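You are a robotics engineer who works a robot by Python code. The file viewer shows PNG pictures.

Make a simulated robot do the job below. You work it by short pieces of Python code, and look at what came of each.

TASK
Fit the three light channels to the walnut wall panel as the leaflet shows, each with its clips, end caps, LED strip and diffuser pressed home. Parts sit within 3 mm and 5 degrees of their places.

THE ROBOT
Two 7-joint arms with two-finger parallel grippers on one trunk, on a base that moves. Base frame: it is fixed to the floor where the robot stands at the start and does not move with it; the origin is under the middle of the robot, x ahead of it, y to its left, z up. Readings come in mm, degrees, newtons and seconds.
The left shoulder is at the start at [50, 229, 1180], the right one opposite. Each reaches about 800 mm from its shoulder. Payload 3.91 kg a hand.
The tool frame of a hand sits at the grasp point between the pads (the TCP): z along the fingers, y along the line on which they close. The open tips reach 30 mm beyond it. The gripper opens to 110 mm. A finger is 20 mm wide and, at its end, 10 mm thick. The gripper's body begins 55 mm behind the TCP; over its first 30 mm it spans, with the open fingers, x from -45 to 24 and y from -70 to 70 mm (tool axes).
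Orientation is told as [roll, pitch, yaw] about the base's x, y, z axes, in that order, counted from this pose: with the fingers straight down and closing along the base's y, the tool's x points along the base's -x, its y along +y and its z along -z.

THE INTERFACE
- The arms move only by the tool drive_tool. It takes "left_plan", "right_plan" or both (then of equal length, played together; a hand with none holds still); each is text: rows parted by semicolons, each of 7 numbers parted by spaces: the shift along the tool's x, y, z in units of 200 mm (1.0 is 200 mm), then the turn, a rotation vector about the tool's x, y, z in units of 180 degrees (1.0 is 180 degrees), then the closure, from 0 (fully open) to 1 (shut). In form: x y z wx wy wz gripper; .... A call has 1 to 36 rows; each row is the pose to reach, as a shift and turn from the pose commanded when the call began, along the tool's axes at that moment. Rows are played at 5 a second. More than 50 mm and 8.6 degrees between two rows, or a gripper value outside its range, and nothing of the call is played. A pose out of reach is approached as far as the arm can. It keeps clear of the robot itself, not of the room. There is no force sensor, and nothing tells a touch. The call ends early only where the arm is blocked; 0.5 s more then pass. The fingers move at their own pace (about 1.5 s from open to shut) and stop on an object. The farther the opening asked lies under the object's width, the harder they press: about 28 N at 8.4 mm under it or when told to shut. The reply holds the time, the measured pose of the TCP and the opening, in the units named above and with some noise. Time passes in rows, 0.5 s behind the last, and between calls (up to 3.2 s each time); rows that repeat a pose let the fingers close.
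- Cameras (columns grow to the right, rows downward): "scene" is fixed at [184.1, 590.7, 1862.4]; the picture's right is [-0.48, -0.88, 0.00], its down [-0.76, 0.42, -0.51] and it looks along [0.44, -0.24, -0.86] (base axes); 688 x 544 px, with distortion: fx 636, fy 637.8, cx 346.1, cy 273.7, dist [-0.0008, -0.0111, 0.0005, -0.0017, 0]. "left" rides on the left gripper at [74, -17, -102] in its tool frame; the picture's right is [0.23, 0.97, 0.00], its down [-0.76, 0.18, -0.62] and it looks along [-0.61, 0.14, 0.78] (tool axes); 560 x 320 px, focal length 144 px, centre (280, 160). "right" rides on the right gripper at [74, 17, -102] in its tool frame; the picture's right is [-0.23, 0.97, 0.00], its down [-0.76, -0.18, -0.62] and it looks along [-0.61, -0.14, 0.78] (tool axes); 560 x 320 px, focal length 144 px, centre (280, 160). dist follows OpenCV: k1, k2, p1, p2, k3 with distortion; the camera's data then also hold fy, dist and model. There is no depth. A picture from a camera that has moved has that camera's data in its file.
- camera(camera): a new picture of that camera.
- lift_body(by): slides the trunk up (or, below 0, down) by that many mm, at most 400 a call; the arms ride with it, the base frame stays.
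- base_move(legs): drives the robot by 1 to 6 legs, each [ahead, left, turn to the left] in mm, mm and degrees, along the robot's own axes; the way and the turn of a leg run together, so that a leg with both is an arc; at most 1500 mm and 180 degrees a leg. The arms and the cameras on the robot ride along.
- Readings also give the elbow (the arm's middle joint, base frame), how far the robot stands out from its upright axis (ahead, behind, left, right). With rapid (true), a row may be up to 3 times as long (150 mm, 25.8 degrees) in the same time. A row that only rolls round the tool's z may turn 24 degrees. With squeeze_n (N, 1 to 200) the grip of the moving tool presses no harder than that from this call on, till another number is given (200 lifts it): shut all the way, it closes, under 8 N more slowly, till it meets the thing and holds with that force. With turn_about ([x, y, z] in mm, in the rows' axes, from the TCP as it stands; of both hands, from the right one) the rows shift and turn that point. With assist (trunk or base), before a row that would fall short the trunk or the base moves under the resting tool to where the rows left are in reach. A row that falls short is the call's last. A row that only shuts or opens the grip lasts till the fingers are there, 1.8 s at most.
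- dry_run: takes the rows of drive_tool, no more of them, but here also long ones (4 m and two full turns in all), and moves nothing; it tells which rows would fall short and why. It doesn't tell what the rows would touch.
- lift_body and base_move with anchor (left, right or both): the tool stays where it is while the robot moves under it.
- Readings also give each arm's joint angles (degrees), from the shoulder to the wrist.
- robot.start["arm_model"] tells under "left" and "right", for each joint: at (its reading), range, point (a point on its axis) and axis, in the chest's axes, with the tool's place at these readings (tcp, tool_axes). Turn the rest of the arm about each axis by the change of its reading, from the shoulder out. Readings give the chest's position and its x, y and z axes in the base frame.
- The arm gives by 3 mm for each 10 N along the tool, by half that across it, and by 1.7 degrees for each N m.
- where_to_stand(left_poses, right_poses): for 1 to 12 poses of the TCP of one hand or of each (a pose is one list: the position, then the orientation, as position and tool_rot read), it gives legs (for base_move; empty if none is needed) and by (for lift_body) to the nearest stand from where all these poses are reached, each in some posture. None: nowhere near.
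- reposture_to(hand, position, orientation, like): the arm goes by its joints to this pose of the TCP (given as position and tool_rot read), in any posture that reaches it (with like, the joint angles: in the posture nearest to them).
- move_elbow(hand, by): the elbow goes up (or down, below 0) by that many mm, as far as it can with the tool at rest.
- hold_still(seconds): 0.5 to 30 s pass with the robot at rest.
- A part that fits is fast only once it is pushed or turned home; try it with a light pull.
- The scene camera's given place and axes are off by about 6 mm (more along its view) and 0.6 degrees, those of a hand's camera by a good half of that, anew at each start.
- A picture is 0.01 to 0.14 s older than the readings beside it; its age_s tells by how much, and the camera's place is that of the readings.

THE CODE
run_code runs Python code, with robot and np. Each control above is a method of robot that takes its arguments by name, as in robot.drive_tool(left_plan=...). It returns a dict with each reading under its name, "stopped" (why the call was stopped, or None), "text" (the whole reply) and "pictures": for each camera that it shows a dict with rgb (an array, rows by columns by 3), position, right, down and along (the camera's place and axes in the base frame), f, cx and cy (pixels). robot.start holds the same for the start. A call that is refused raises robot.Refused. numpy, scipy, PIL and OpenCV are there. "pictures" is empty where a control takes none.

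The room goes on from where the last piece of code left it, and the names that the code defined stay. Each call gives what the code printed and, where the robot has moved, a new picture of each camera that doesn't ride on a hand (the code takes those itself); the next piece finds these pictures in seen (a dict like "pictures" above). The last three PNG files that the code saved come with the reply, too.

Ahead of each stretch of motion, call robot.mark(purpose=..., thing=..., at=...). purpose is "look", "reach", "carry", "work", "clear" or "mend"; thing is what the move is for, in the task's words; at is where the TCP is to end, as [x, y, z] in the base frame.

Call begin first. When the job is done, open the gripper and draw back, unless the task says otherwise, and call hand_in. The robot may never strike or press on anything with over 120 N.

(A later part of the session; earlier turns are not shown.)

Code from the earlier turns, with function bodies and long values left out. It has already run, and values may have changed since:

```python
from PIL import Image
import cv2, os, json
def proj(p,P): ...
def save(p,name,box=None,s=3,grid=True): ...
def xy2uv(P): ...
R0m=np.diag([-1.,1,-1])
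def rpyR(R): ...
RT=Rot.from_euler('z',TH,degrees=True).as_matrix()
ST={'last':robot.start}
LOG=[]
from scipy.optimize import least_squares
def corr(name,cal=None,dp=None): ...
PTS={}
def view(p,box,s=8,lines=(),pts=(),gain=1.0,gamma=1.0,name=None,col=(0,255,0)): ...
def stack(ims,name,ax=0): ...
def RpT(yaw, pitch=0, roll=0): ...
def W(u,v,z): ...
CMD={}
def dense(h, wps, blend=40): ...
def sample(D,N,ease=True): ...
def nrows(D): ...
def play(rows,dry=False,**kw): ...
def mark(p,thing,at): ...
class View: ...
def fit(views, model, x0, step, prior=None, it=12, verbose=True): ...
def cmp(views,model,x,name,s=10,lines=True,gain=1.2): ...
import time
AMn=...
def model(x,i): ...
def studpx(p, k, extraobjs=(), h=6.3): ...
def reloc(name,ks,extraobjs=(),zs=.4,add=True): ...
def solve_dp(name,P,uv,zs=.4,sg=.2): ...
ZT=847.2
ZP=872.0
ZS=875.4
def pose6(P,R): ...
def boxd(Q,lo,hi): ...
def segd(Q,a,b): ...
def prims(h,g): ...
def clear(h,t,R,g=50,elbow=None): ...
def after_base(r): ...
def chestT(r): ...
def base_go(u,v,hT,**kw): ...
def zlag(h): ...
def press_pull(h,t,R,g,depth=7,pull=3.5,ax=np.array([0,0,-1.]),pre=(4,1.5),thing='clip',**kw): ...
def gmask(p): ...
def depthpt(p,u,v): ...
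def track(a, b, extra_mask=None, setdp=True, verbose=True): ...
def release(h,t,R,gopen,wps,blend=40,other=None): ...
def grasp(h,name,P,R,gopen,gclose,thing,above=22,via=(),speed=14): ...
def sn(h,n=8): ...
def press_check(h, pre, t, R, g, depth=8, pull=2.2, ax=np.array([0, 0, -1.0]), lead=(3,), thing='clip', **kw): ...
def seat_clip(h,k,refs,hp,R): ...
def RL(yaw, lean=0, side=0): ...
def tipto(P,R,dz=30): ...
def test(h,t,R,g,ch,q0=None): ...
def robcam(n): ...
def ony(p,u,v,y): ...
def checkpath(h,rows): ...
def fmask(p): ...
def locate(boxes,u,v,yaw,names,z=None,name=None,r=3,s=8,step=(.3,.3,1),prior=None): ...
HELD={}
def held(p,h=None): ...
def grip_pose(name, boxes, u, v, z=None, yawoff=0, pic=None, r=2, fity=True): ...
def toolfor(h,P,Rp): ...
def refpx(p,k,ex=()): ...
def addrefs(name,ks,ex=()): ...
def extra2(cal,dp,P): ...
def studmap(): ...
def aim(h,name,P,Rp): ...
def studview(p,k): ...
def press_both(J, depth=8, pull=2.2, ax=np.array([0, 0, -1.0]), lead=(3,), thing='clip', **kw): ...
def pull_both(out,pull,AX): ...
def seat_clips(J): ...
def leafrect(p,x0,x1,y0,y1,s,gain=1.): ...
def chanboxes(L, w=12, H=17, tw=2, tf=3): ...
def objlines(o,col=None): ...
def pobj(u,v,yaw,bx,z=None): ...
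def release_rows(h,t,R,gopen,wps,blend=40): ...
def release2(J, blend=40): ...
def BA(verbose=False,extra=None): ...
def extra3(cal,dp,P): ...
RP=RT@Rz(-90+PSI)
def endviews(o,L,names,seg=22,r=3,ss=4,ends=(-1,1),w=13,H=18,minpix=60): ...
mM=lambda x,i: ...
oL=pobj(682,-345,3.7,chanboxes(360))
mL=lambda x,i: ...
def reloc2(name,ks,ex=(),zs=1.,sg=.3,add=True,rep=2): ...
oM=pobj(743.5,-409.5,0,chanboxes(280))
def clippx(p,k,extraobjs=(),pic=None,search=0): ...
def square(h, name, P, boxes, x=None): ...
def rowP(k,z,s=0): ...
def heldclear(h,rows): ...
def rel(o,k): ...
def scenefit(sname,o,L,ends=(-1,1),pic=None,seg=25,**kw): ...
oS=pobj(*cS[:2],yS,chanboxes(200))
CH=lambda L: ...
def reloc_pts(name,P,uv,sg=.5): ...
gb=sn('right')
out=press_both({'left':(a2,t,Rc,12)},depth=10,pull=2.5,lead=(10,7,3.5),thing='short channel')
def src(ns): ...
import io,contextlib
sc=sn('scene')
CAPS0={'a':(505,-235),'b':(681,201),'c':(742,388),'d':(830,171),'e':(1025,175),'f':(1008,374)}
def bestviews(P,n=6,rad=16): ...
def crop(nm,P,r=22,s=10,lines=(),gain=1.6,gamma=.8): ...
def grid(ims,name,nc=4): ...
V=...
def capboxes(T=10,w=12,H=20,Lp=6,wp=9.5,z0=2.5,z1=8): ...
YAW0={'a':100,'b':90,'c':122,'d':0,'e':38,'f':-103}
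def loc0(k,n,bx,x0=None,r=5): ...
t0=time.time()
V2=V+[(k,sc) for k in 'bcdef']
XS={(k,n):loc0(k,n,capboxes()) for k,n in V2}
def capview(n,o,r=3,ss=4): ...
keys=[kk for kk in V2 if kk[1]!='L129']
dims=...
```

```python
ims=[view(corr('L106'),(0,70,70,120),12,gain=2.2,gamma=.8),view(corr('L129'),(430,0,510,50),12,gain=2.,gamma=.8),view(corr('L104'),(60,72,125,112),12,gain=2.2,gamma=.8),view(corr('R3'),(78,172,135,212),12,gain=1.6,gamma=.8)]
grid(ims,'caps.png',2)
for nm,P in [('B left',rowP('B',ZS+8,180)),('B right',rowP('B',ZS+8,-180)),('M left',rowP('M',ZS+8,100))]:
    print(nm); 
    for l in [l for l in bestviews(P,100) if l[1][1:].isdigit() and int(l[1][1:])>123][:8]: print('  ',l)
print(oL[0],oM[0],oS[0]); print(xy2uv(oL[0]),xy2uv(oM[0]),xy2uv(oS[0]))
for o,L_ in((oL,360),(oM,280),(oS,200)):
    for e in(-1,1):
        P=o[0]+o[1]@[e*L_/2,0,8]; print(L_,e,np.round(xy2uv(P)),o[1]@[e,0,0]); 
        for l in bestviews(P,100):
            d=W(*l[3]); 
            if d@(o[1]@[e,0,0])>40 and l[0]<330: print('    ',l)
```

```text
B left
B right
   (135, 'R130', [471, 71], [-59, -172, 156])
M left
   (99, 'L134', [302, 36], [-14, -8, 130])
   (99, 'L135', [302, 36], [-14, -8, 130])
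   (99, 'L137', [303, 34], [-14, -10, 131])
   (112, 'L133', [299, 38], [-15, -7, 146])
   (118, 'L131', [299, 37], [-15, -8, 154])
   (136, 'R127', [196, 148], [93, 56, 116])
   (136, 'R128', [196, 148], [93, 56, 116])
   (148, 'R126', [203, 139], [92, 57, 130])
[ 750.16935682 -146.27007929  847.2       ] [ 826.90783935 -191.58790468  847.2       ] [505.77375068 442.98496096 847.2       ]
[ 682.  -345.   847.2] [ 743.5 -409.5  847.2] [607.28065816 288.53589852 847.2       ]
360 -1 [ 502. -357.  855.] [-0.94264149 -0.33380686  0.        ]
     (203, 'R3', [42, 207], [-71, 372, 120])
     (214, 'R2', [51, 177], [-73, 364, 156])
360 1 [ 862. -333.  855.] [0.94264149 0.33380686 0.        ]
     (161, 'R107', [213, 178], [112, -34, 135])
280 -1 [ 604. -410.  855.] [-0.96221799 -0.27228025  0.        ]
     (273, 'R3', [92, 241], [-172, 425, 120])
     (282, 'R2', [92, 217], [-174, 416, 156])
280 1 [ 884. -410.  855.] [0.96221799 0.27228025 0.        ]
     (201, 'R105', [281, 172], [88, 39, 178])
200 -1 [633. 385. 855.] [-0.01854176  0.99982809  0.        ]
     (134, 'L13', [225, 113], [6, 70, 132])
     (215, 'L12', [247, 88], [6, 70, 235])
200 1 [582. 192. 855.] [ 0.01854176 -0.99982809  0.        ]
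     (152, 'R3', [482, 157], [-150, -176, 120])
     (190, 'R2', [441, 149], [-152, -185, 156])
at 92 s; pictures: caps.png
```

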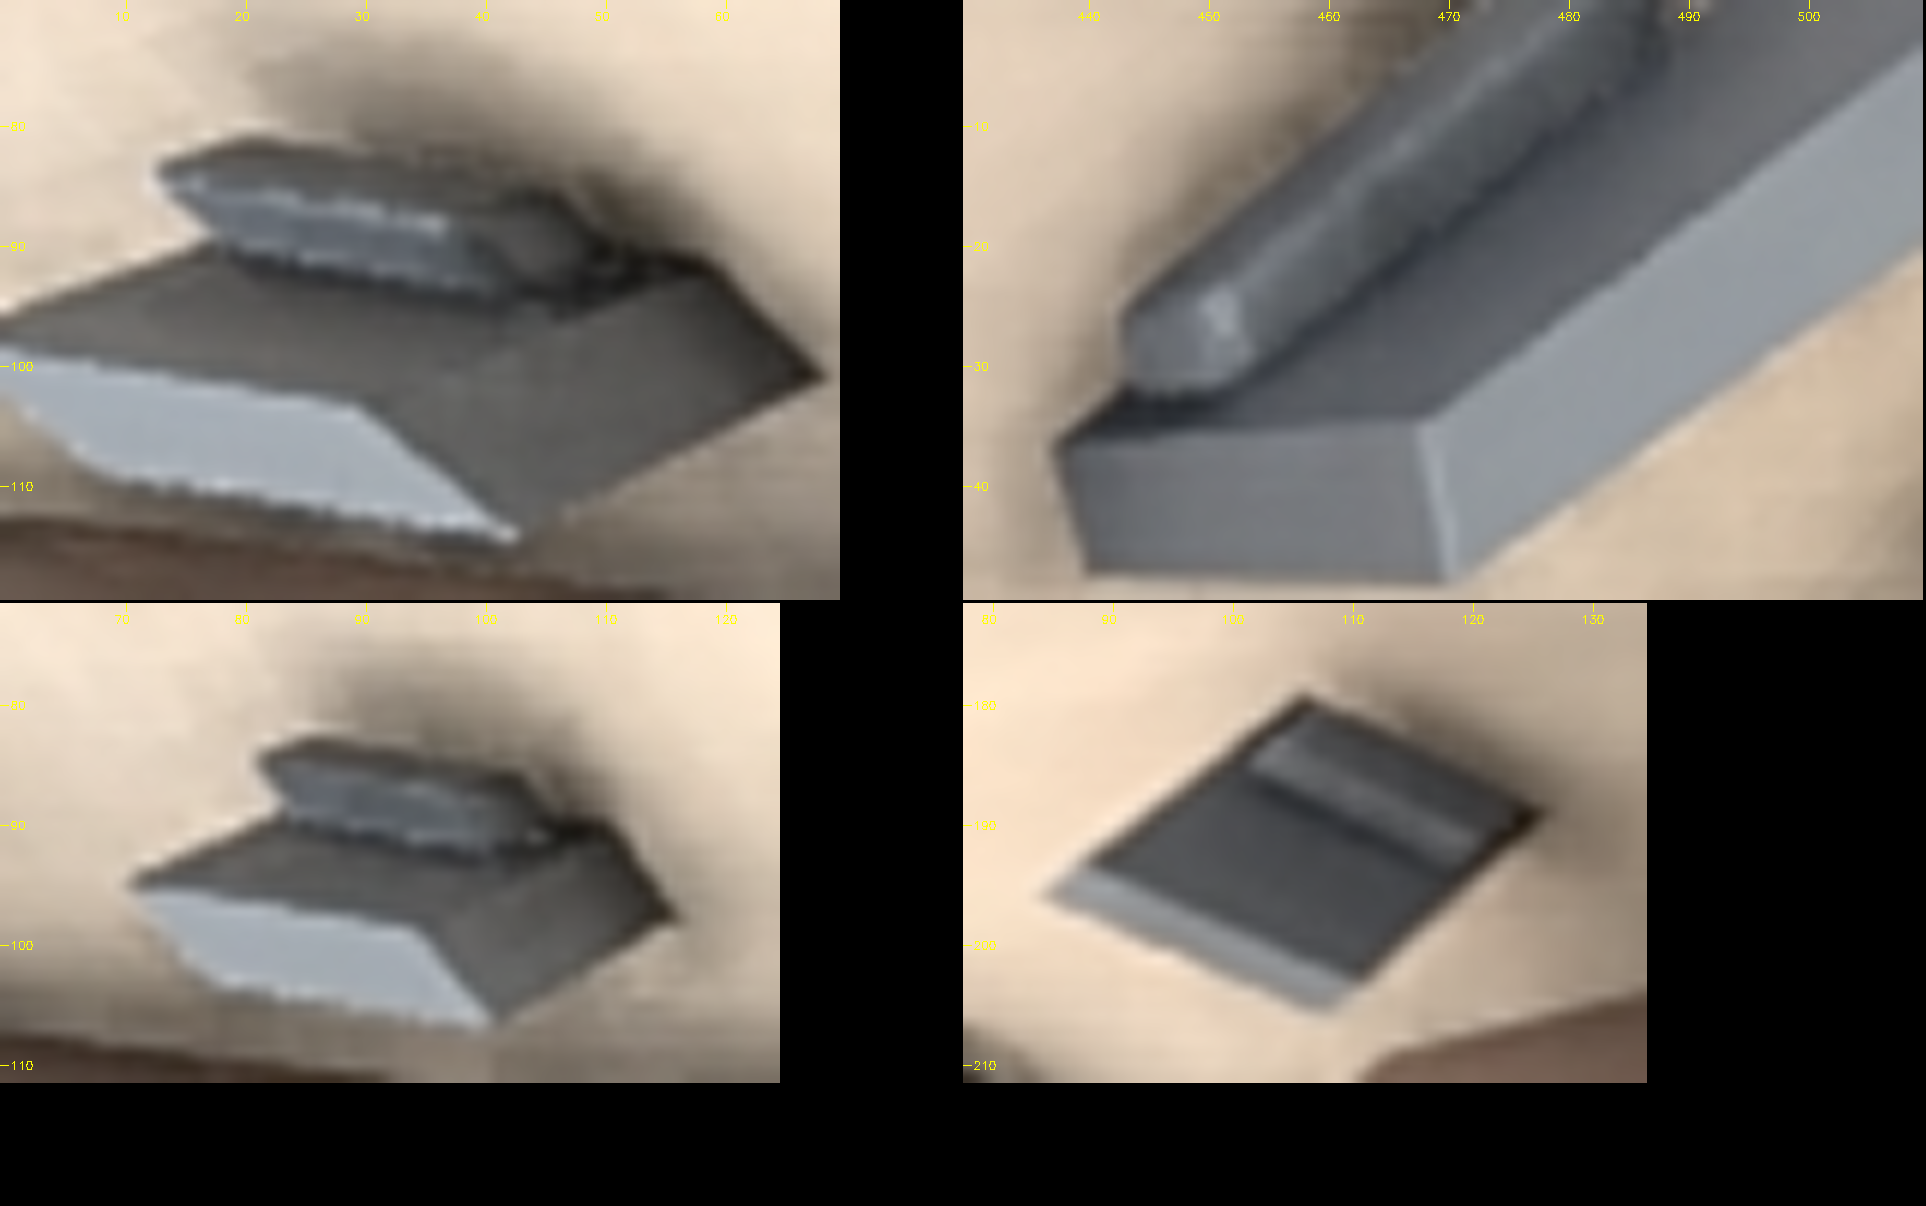

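```python
CAP=capboxes(10,12,21.3,5.8,9.2,1.5,7.2)
CAPX={'a':(504.1,-230.0,103.5),'b':(681.8,205.8,88.2),'c':(741.8,392.1,135.3),'d':(835.6,172.3,-6.8),'e':(1031,176,27),'f':(1008.2,371.2,-106)}
reloc_pts(gb,[PTS['pBR'],np.r_[PTS['pBR'][:2],848]],[(421.5,154.6),(402.6,140.3)])
t,R=corr(gb)['tool']; yaw=rpyR(RT.T@R)[2]
oM2=scenefit(sc,pobj(745.4,-411,yaw,CH(280)),280,pic='m.png'); print(xy2uv(oM2[0]),rpyR(RT.T@oM2[1]@R0m))
square('right',gb,W(745.4,-411,ZT),CH(280))
print(HELD['right'][1].round(3))
view(corr(gb),(180,0,460,200),4,objlines(held(corr(gb))),name='g.png');
```

```text
R132 tool [ 748.15 -410.02  881.94] [-0.17  0.03  0.11] tool-cmd [ 1.98 -1.23  1.06] res [-0.6  -0.31  0.64  0.51]
fit [-2.85  3.1  -0.03] rms 8.65 it 6
[ 742.54513092 -407.91020235  847.2       ] [0.         0.         0.07772327]
right held [ 2.73 -0.4  34.74] pitch -0.03 dev 0.17
[[-1.     0.     0.001]
 [ 0.     1.     0.   ]
 [-0.001  0.    -1.   ]]
at 92 s; pictures: m.png, g.png
```

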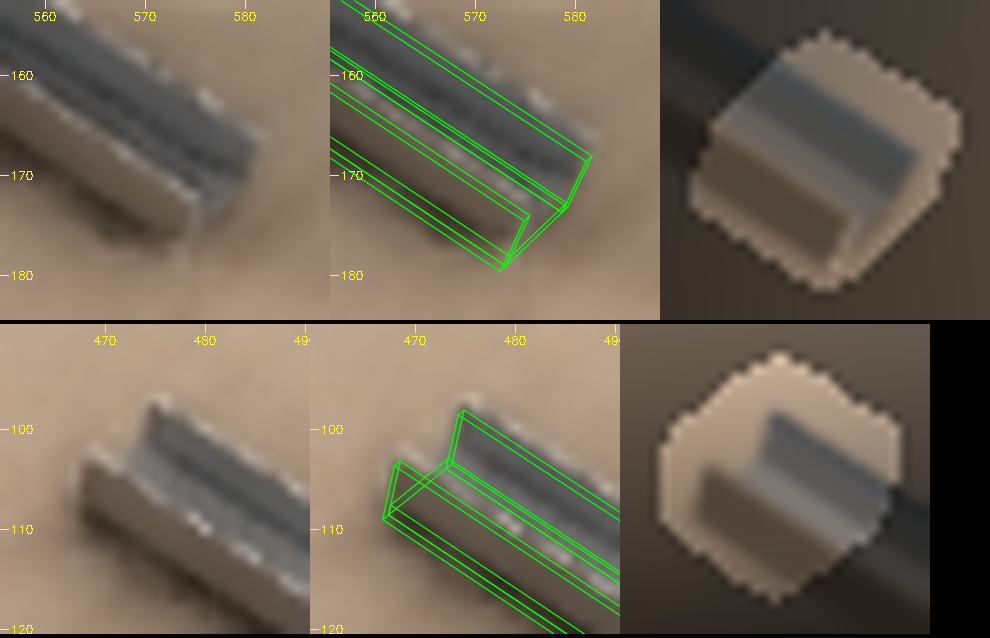

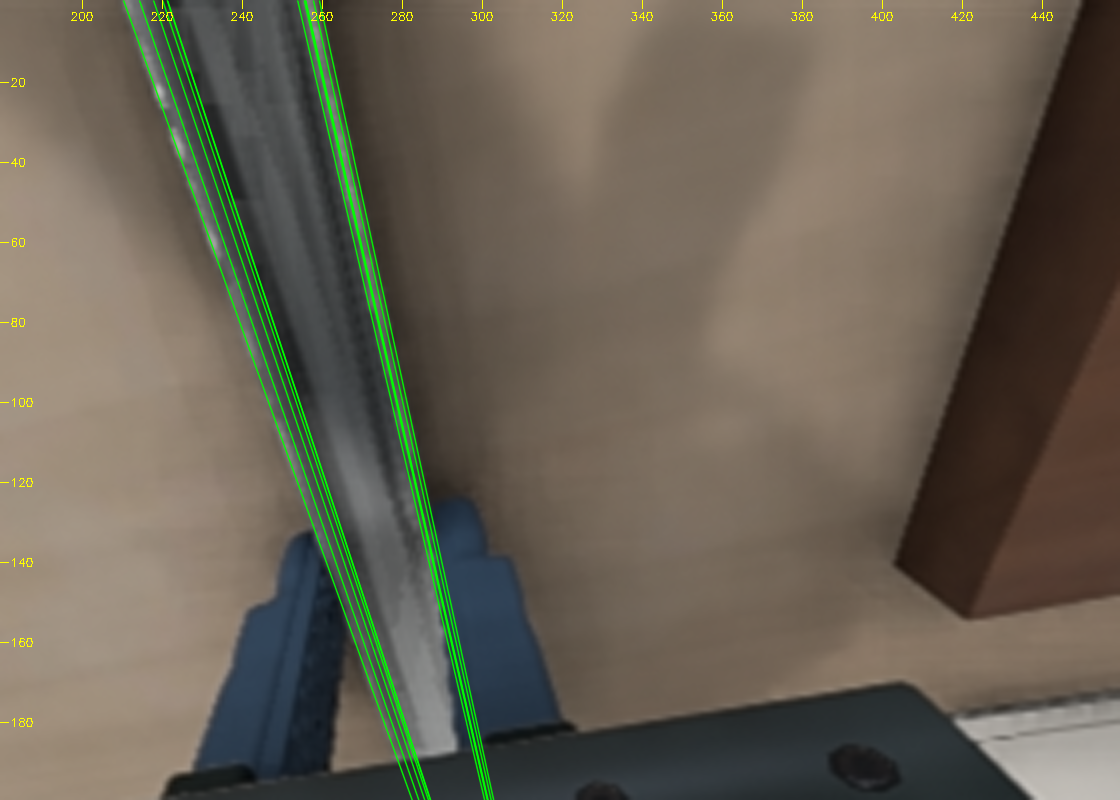

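```python
ims=[crop('L13',oS[0]+oS[1]@[-100,0,8],26,12,gain=1.2),crop('R107',oL[0]+oL[1]@[180,0,8],26,12,gain=1.2),crop('R3',oS[0]+oS[1]@[100,0,8],26,12,gain=1.2),crop('R130',rowP('B',ZS+8,-180),26,12,gain=1.4),crop('L137',rowP('M',ZS+8,100),26,12,gain=1.4),crop('R127',rowP('M',ZS+8,100),26,12,gain=1.4)]
grid(ims,'e.png',3)
```

```text
at 92 s; pictures: e.png
```

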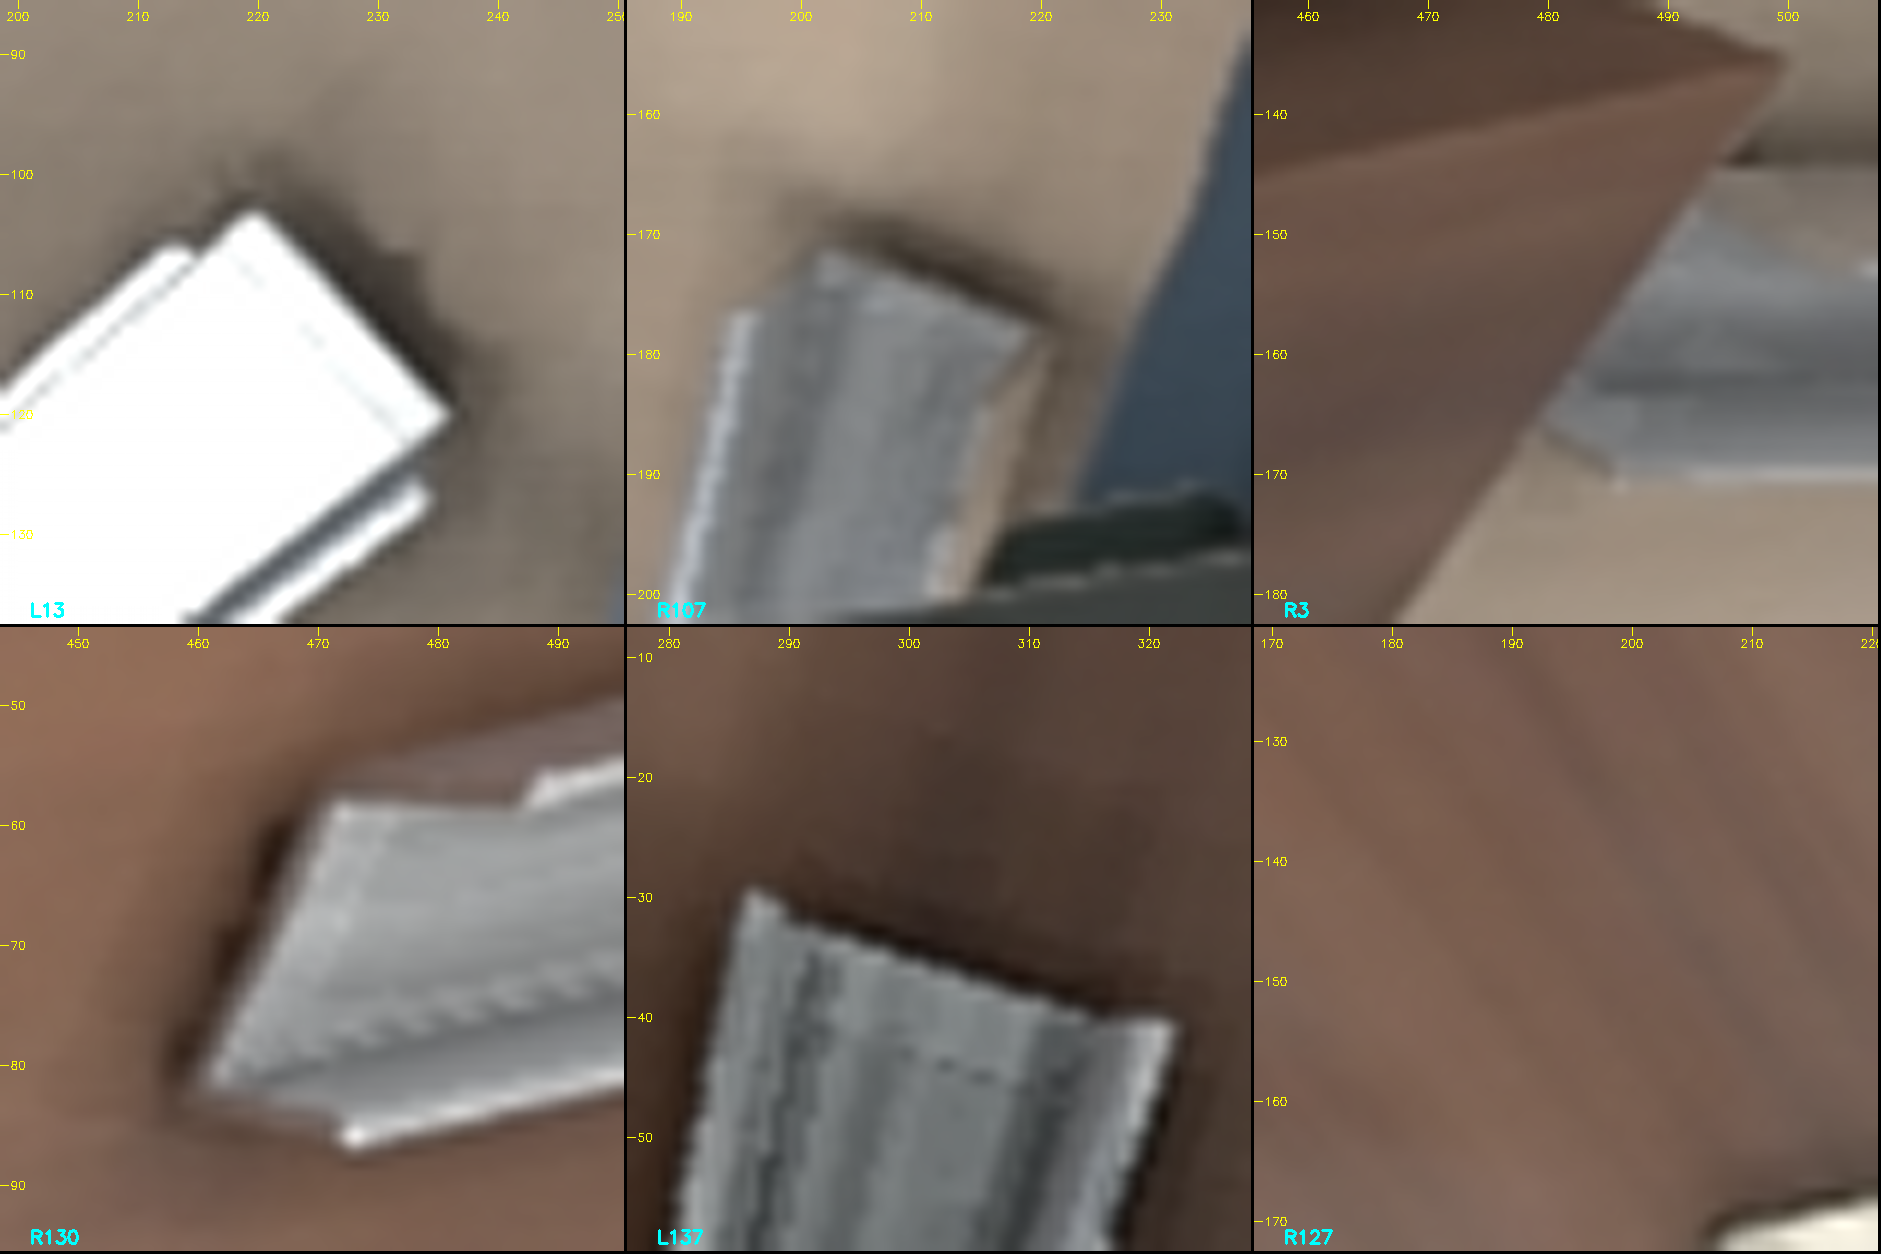

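```python
def chan2(L,H=16,tw=2,tf=2,tb=3,le=6.5,w=12):
    return [((-L/2,-w,0),(L/2,-w+tw,H),1),((-L/2,w-tw,0),(L/2,w,H),2),((-L/2,-w+tw,0),(L/2,w-tw,tf),3),((-L/2+le,-w+tw,tf-.1),(L/2-le,w-tw,tb),4)]
def endfit(n,o,L,e,free=(0,1,2,3,4,5),x0=None,pic=None):
    v=endviews(o,L,[n],seg=16,ends=(e,),r=4,H=20)
    x0=np.array([0,0,0,16,2,2.] if x0 is None else x0,float); free=list(free)
    def m(y,i):
        x=x0.copy(); x[free]=y; return [(o[0]+o[1]@x[:3],o[1],chan2(L,x[3],x[4],x[5],x[5]+.3))]
    y=fit(v,m,x0[free],[.3]*len(free),prior=np.array([4,4,3,5,2,2])[free]); y=fit(v,m,y,[.15]*len(free),prior=np.array([4,4,3,5,2,2])[free])
    if pic: cmp(v,m,y,pic,10)
    return m(y,0)[0]
oB_=(rowP('B',ZS-1),RP,CH(360)); print(RP[:,0],xy2uv(RP[:,0]))
o=endfit('R130',oB_,360,1,pic='e1.png')
o=endfit('R107',oL,360,1,free=(0,1,3,4,5),pic='e2.png')
o=endfit('L13',oS,200,-1,free=(0,1,3,4,5),pic='e3.png')
```

```text
[ 0.28234146 -0.95931397  0.        ] [ 0.01047178 -0.99994517  0.        ]
fit [ 0.63  0.19  1.32 15.94  1.72  3.42] rms 9.18 it 6
fit [ 0.6   0.21  1.29 15.9   1.72  3.43] rms 9.18 it 1
fit [ 3.28  1.75 14.66  3.54  7.94] rms 7.93 it 6
fit [ 3.59  1.67 14.84  3.62  8.4 ] rms 7.86 it 2
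fit [-0.17  0.59 13.55  2.88  1.52] rms 25.23 it 5
fit [-0.17  0.59 13.55  2.88  1.52] rms 25.23 it 0
at 92 s; pictures: e2.png, e3.png
```

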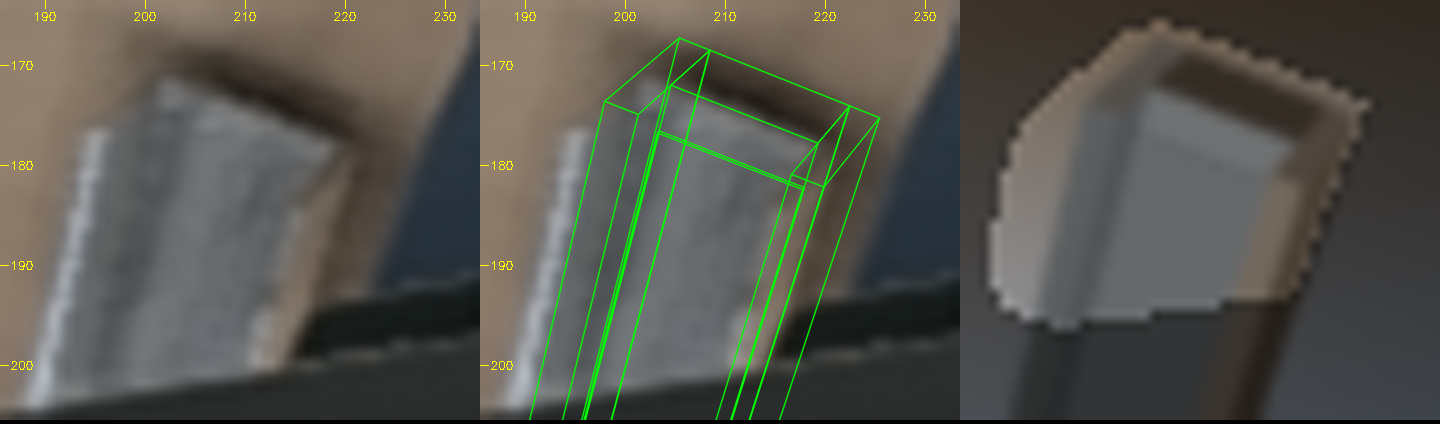

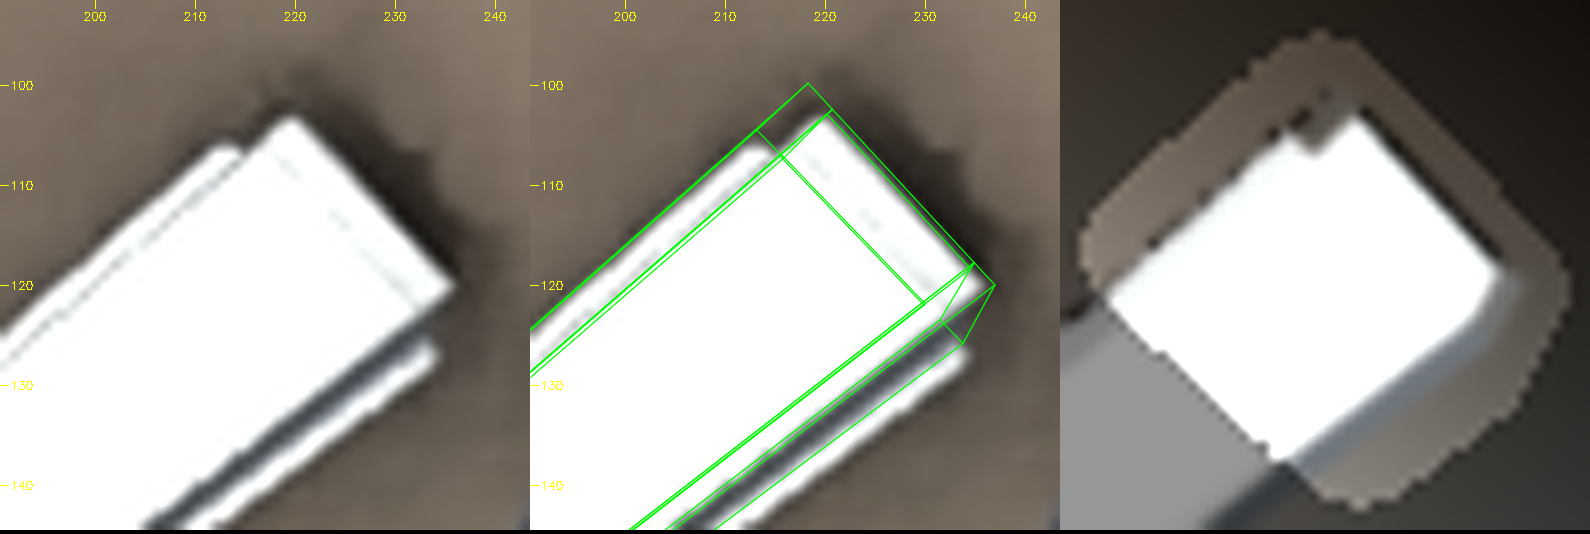

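```python
def endsolve(n,o,L,e,top,floor,sgz=1.):
    p=corr(n)
    def P(x):
        c=o[0]+o[1]@np.r_[x[:3]]
        T=[c+o[1]@[e*L/2,s*11,x[3]] for s in(-1,1)]; F=[c+o[1]@[e*L/2,s*10,2] for s in(-1,1)]
        return np.array(T+F)
    uv=np.array(top+floor,float); q=proj(p,P([0,0,0,16]))
    if np.abs(q-uv).sum()>np.abs(q-uv[[1,0,3,2]]).sum(): uv=uv[[1,0,3,2]]
    s=least_squares(lambda x:np.r_[((proj(p,P(x))-uv)/.4).ravel(),x[2]/sgz],[0,0,0,16]); print(n,np.round(s.x,2),np.round(s.fun[:-1]*.4,1))
endsolve('R130',oB_,360,1,[(488,57.6),(472.3,86.2)],[(470.6,58.3),(460.8,81.5)])
endsolve('R107',oL,360,1,[(195.2,176.6),(215.5,184)],[(201.3,171.0),(219.7,177.6)])
endsolve('L13',oS,200,-1,[(214,106.2),(233.6,126.3)],[(219.7,102.8),(236,120)])
```

```text
R130 [-1.83  1.03  0.6  14.9 ] [-0.5  0.4  0.7 -0.7  0.5  0.1 -0.7  0.2]
R107 [-1.02  4.91  0.65 14.11] [-0.4 -0.  -0.1 -0.4 -0.5  0.2  1.   0.2]
L13 [-0.64  1.19  0.71 14.76] [ 0.3  0.3 -0.3 -0.1  0.2 -0.  -0.3 -0.2]
at 92 s; pictures: none, as the robot has not moved
```

```python
CH=lambda L:chanboxes(L,12,15,2,2)
HELD['right']=(HELD['right'][0],HELD['right'][1],CH(280))
def capobj(k): return pobj(*CAPX[k],CAP)
def capgrasp(o,side,lean=0,tipz=3,xo=-10.8):
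    # side=+1: camera on the plug side; -1: camera on the outer side
    yaw=rpyR(RT.T@o[1]@R0m)[2]+(180 if side>0 else 0); R=RL(yaw,0)
    return o[0]+o[1]@[xo,0,tipz+30],R
Pc,Rc_=capgrasp(capobj('c'),1); print(xy2uv(Pc),rpyR(RT.T@Rc_))
o=out['left']
wl=[(o['seat']+[0,0,75],o['R'],40,35),(W(700,140,985),RpT(-70),38),(Pc+[0,0,75],Rc_,38),(Pc+[0,0,30],Rc_,38,25)]
tF,RF=aim('right',gb,rowP('F',ZS+22),RP); print(xy2uv(tF),rpyR(RT.T@RF))
t0_=CMD['right'][0]
wr=[(t0_+[0,0,20],CMD['right'][1],None,12),(t0_+W(-5,10,85),RpT(-6),None,30),(W(620,-170,975),RpT(-62),None,36),(tF+[0,0,30],RF,None,36),(tF,RF,None,14)]
lr,Dl=release_rows('left',o['seat'],o['R'],40,wl); Dr=dense('right',wr)
N=nrows(Dl); lrows=lr+sample(Dl,N); Nr=max(nrows(Dr),len(lrows)); rrows=sample(Dr,Nr); lrows+=[lrows[-1]]*(Nr-len(lrows)); print(len(lrows),N,nrows(Dr))
checkpath('left',lrows); checkpath('right',rrows); heldclear('right',rrows)
print([round(np.linalg.norm(a[0]-b[0])) for a,b in zip(lrows,rrows)])
play({'left':lrows,'right':rrows},dry=True);
```

```text
[749.47663432 384.50333721 880.2       ] [  0.    0.  -44.7]
[583.78557208 -11.22491519 931.07914254] [  0.08127014   0.02637346 -89.33184683]
19 16 19
left path clearance {'leaf': 151, 'wall': 302, 'low': 31} ik err 0.0 q end [ 79.  85. -92.  99.  87. -77. -23.]
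right path clearance {'leaf': 113, 'wall': 324, 'low': 10} ik err 0.0 q end [ 83.   1. -96. 113. -99.  87.  15.]
held part: leaflet 98, max u 884
[300, 299, 295, 289, 294, 303, 315, 328, 342, 358, 375, 391, 405, 419, 434, 440, 430, 430, 430]
every row is in reach
at 92 s; pictures: scene
```

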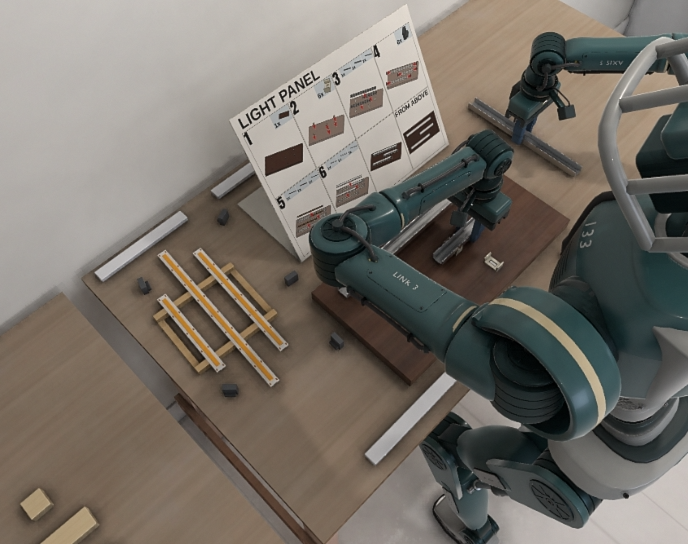

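```python
last=None
for r in LOG:
    if 'left_joint angles' not in r: continue
    k=[kk for kk in r if kk.startswith('left') and 'pos' in kk]
    q=r['left_joint angles']
    if last is None or np.abs(np.array(q)-last).max()>6:
        print(r['time_s'],q,np.round(xy2uv(np.array(r[k[0]]))),np.round(xy2uv(np.array(r['left_elbow']))) if 'left_elbow' in r else '',[np.round(xy2uv(np.array(r[kk]))) for kk in r if 'chest' in kk and 'pos' in kk]); last=np.array(q)
print(ST['last'].keys()); print(AMn['left']['rg'],AMn['right']['rg'])
```

```text
1.9 [4.2, 115.7, 12.0, 107.9, 119.6, -96.4, 21.6] [ 530.  394. 1172.] [ 246.  489. 1321.] [array([ 187.,  -19., 1180.])]
3.8 [-31.4, 106.4, 8.4, 118.6, 91.3, -62.5, 34.1] [533. 374. 919.] [ 304.  506. 1248.] [array([ 186.,  -19., 1181.])]
5.7 [-41.5, 108.5, 10.7, 116.2, 88.8, -55.2, 29.3] [533. 377. 883.] [ 319.  504. 1242.] [array([ 186.,  -19., 1181.])]
9.0 [-18.3, 108.7, 11.6, 120.9, 101.7, -74.7, 16.1] [ 540.  355. 1005.] [ 290.  504. 1270.] [array([ 188.,  -20., 1179.])]
12.6 [-38.7, 124.0, 27.9, 123.5, 104.7, -63.5, 14.0] [557. 270. 985.] [ 366.  460. 1306.] [array([ 187.,  -19., 1176.])]
22.4 [-53.6, 135.8, 35.7, 125.8, 97.4, -54.2, -22.6] [584.  86. 936.] [ 470.  304. 1297.] [array([ 226., -133., 1175.])]
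31.0 [-39.6, 123.5, 33.3, 121.2, 107.0, -67.7, -33.7] [ 604.  151. 1006.] [ 402.  348. 1301.] [array([ 225., -134., 1174.])]
35.7 [86.7, 72.7, -85.5, 75.5, 88.7, -91.1, -61.1] [686. 392. 985.] [ 384.  386. 1171.] [array([ 225., -134., 1174.])]
37.7 [74.2, 70.0, -87.4, 71.7, 88.4, -76.5, -60.8] [687. 392. 883.] [ 394.  380. 1141.] [array([ 225., -134., 1174.])]
41.1 [82.3, 22.1, -91.0, 112.2, 82.0, -89.2, 0.8] [ 585. -105.  938.] [ 568.  195. 1135.] [array([ 225., -133., 1176.])]
45.7 [86.6, 41.1, -85.5, 117.8, 88.8, -93.2, -11.5] [611.  -2. 991.] [ 522.  282. 1165.] [array([ 224., -134., 1178.])]
54.3 [78.6, 48.5, -82.9, 71.1, 92.3, -82.2, -67.3] [896. 209. 927.] [ 626.  367. 1138.] [array([ 314.,  -48., 1178.])]
58.9 [77.1, 56.6, -85.0, 118.0, 84.8, -78.6, -22.2] [731.  96. 939.] [ 599.  399. 1134.] [array([ 314.,  -48., 1178.])]
65.5 [82.2, 29.0, -83.8, 36.3, 89.4, -88.8, -116.8] [963. 210. 927.] [ 681.  273. 1142.] [array([ 313.,  -50., 1176.])]
67.3 [78.5, 21.0, -83.1, 24.9, 88.3, -84.6, -124.6] [970. 188. 882.] [ 686.  234. 1119.] [array([ 313.,  -50., 1176.])]
70.7 [79.5, 23.0, -89.0, 116.2, 78.7, -85.7, 9.6] [658. -76. 942.] [ 685.  243. 1128.] [array([ 315.,  -48., 1178.])]
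76.5 [82.6, 102.3, -79.6, 139.7, 93.4, -90.7, -60.3] [ 608.  289. 1002.] [ 375.  485. 1187.] [array([ 313.,  -49., 1176.])]
86.4 [71.0, 98.2, -97.3, 133.4, 73.4, -69.5, -60.3] [611. 304. 884.] [ 396.  483. 1186.] [array([ 313.,  -48., 1178.])]
89.5 [79.6, 10.7, -89.9, 104.7, 79.4, -90.8, 10.4] [ 660. -120.  932.] [ 693.  179. 1120.] [array([ 315.,  -49., 1178.])]
dict_keys(['stopped', 'text', 'time_s', 'left_position', 'left_tool_rot', 'left_finger_gap', 'left_joint angles', 'left_elbow', 'right_position', 'right_tool_rot', 'right_finger_gap', 'right_joint angles', 'right_elbow', "left joints allow a turn about the tool's z of", 'trunk travel left (down, up)', 'robot x, y, heading', 'stands out', 'chest position', 'chest axes', 'pictures'])
[[ -66.  170.]
 [ -23.  147.]
 [-147.  147.]
 [   2.  144.]
 [-164.  164.]
 [-115.  115.]
 [-172.  172.]] [[ -66.  170.]
 [ -23.  147.]
 [-147.  147.]
 [   2.  144.]
 [-164.  164.]
 [-115.  115.]
 [-172.  172.]]
at 92 s; pictures: none, as the robot has not moved
```

```python
mark('carry','medium light channel',rowP('F',ZS+22+35))
play({'left':lrows,'right':rrows})
la=sn('left'); ra=sn('right'); sc=sn('scene')
stack([view(corr(la),(0,0,560,320),2,objlines(capobj('c'))),view(corr(ra),(0,0,560,320),2,objlines(held(corr(ra))))],'h.png'); print(la,ra,sc)
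save(corr(sc),'s.png',(300,150,600,400),5)
```

```text
left at [749.7 383.9 910.8] [ -0.   -0.2 -44.8] meas-cmd [ 0.3 -0.6  0.6] [-0.1 -0.1 -0.1] gap 38.5 q [69.9, 84.6, -82.4, 99.2, 86.3, -77.9, -23.7] t 96.5
right at [585.8 -12.9 932.1] [  0.1  -0.3 -89.3] meas-cmd [ 2.  -1.7  1. ] [-0.3 -0.   0. ] gap 22.9 q [79.2, 2.2, -92.6, 112.9, -101.1, 91.7, 13.7] t 96.5
{"left joints allow a turn about the tool's z of": [140.0, -190.0], "right joints allow a turn about the tool's z of": [160.0, -180.0]}
bias left [ 0.14 -0.91  0.22] [-0.19 -0.09 -0.06]
bias right [ 2.06 -0.76  0.87] [-0.29 -0.06  0.11]
L139 R140 S141
at 97 s; pictures: scene, h.png, s.png
```

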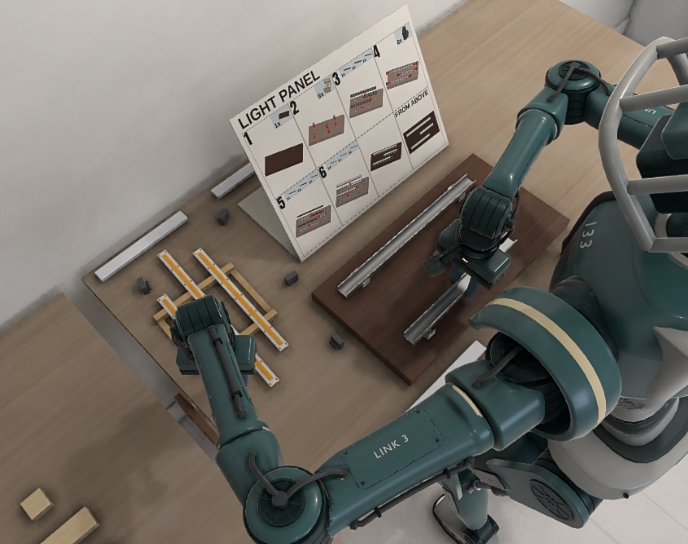

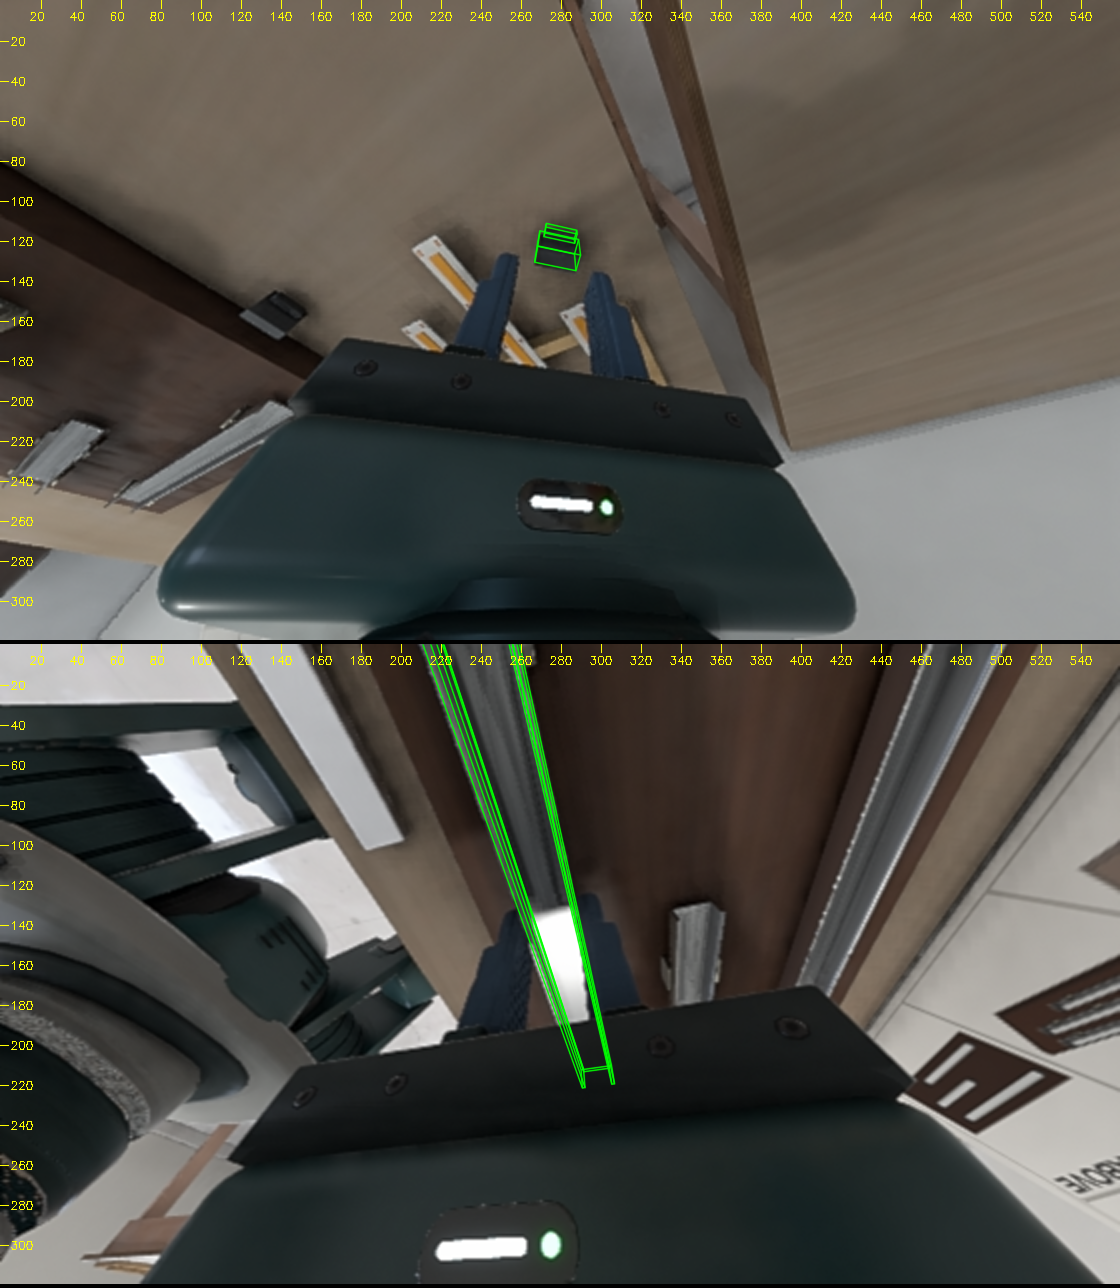

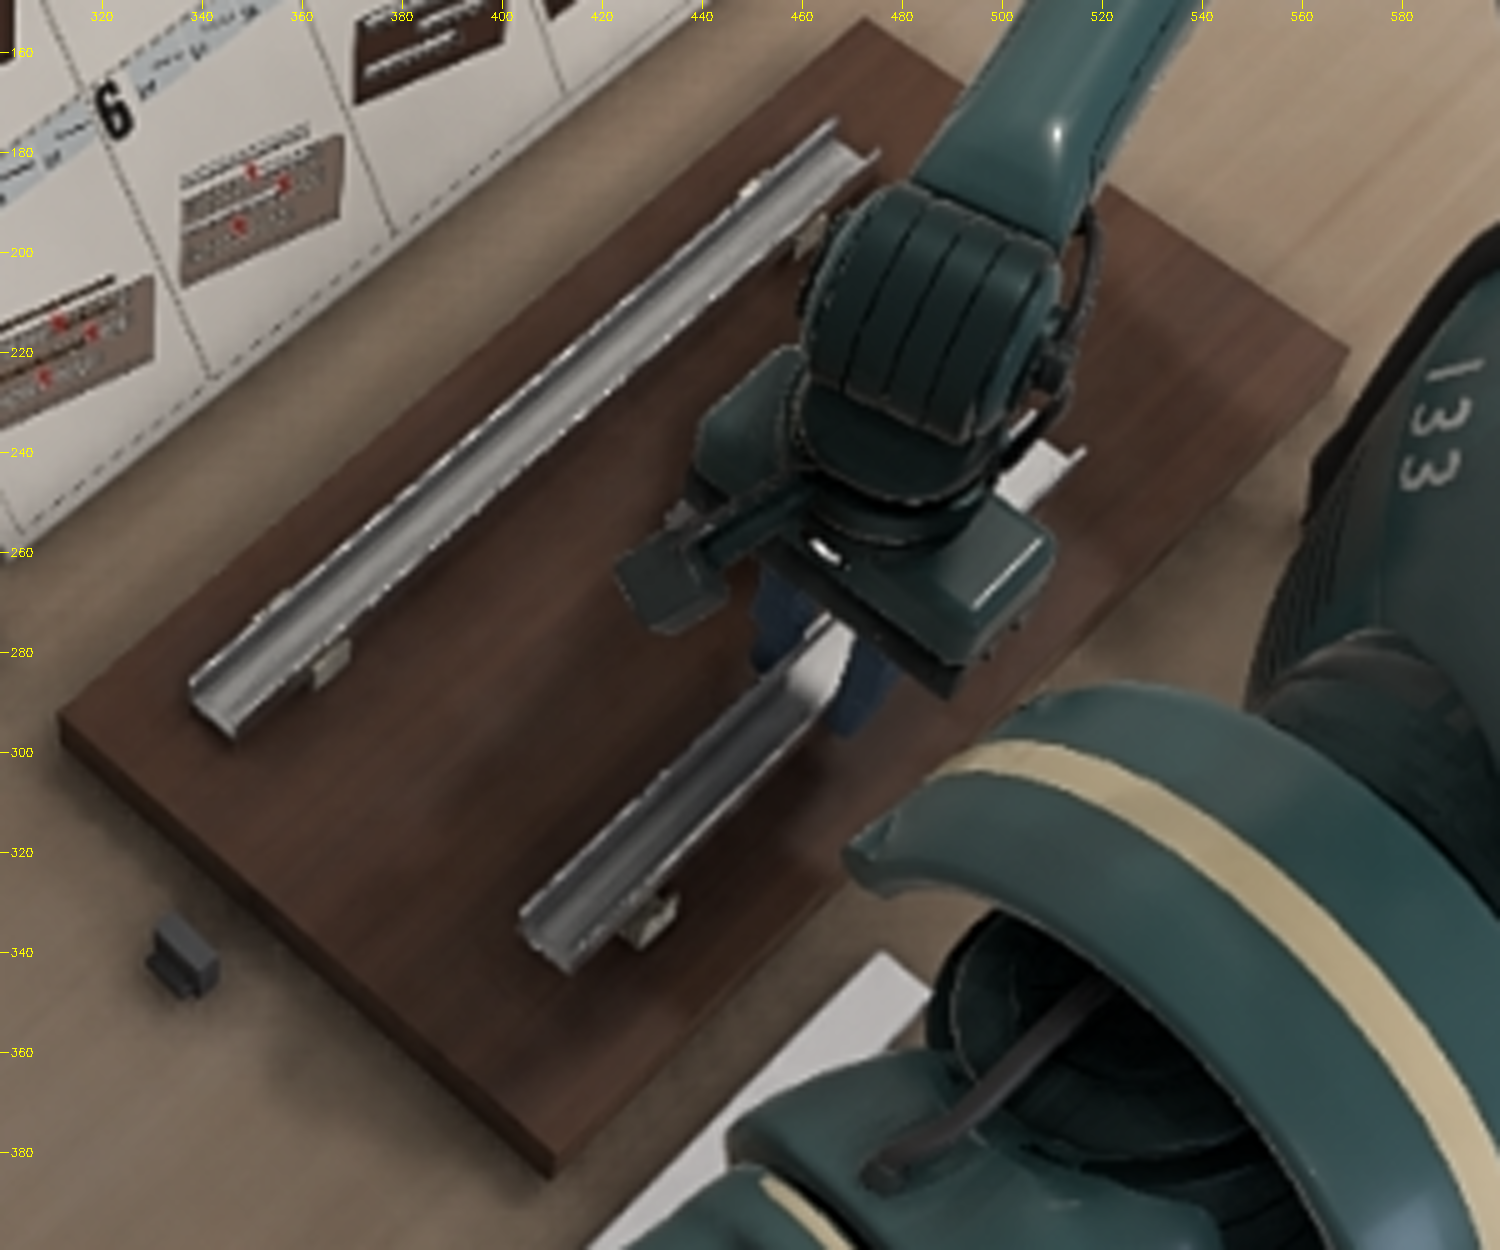

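```python
LEN={'F':280,'M':200,'B':360}; ZC=875.0
def chobj(k): return (rowP(k,ZC),RP,CH(LEN[k]))
def toplines(o,L,H=15,col=(0,255,0)): 
    P=lambda x,y,z:o[0]+o[1]@[x,y,z]
    return [(P(-L/2,s*11,H),P(L/2,s*11,H),col) for s in(-1,1)]+[(P(e*L/2,s*11,H),P(e*L/2,s*11,2),col) for s in(-1,1) for e in(-1,1)]+[(P(e*L/2,-11,2),P(e*L/2,11,2),col) for e in(-1,1)]
def cliplines(k,col=(255,0,255)):
    c=np.r_[PTS[k][:2],ZP]; return objlines((c,RP,[((-9,-15,0),(9,-12.8,14),1),((-9,12.8,0),(9,15,14),1)]),col)
print({k:np.round(xy2uv(v),1).tolist() for k,v in PTS.items()})
p=corr(ra); Ls=toplines(chobj('M'),200)+toplines(chobj('B'),360)+cliplines('ML')+cliplines('FL')+cliplines('BL')
PP=[PTS[k] for k in PTS if k[0]=='d']
grid([view(p,(320,115,380,185),10,Ls),view(p,(320,115,380,185),10),view(p,(205,0,285,40),10,Ls,gain=1.5),view(p,(205,0,285,40),10,gain=1.5),view(p,(160,70,220,120),10,Ls,PP),view(p,(430,0,510,50),10,Ls)],'a.png',2)
s_=corr(sc); oh=held(p); Ls2=Ls+toplines(oh,280,col=(255,255,0))
grid([view(s_,b,14,Ls2) for b in [(330,270,375,305),(440,168,485,203),(398,318,443,353),(485,222,530,257)]]+[view(s_,b,14) for b in [(398,318,443,353),(485,222,530,257)]],'b.png',2)
print(rel(oh,'F'))
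```

```text
{'BL': [733.6, 91.7, 875.2], 'BR': [736.6, -178.0, 875.3], 'FL': [584.3, 85.2, 875.4], 'FR': [586.4, -104.6, 875.5], 'ML': [661.0, -79.1, 875.1], 'MR': [662.1, -188.7, 875.7], 'ca': [532.3, 376.0, 854.1], 'cb': [686.8, 392.9, 854.1], 'cc': [495.6, -8.9, 854.0], 'd1': [489.3, 28.8, 859.0], 'd2': [513.1, 29.4, 859.2], 'd3': [488.4, 307.2, 858.9], 'd4': [511.9, 307.7, 859.1], 'lfR': [842.5, -285.8, 853.0], 'pBL': [777.6, 172.0, 871.2], 'pBR': [783.3, -286.8, 871.2], 'pFR': [544.2, -288.4, 871.2], 'st1': [698.7, 329.3, 860.6], 'T_a': [-5.3, -55.7, 29.8], 'T_b': [-23.9, -50.6, 29.9], 'T_c': [24.6, 50.2, 30.0], 'T_d': [6.1, 55.6, 30.2], 'T_led': [24.8, -0.2, -86.2], 'T_s1': [9.3, -50.0, -62.3], 'T_s2': [14.9, -30.2, -62.3], 'T_s3': [28.6, 17.9, -62.3], 'T_s4': [34.2, 37.7, -62.4], 'pFL': [539.7, 169.3, 871.1], 'pFLb': [539.8, 169.3, 848.0], 'pFRb': [544.2, -288.4, 847.9]}
off(along-left 0.28, u 0.15, z 21.76) rot [ 0.13 -0.29  0.18]
at 97 s; pictures: b.png
```

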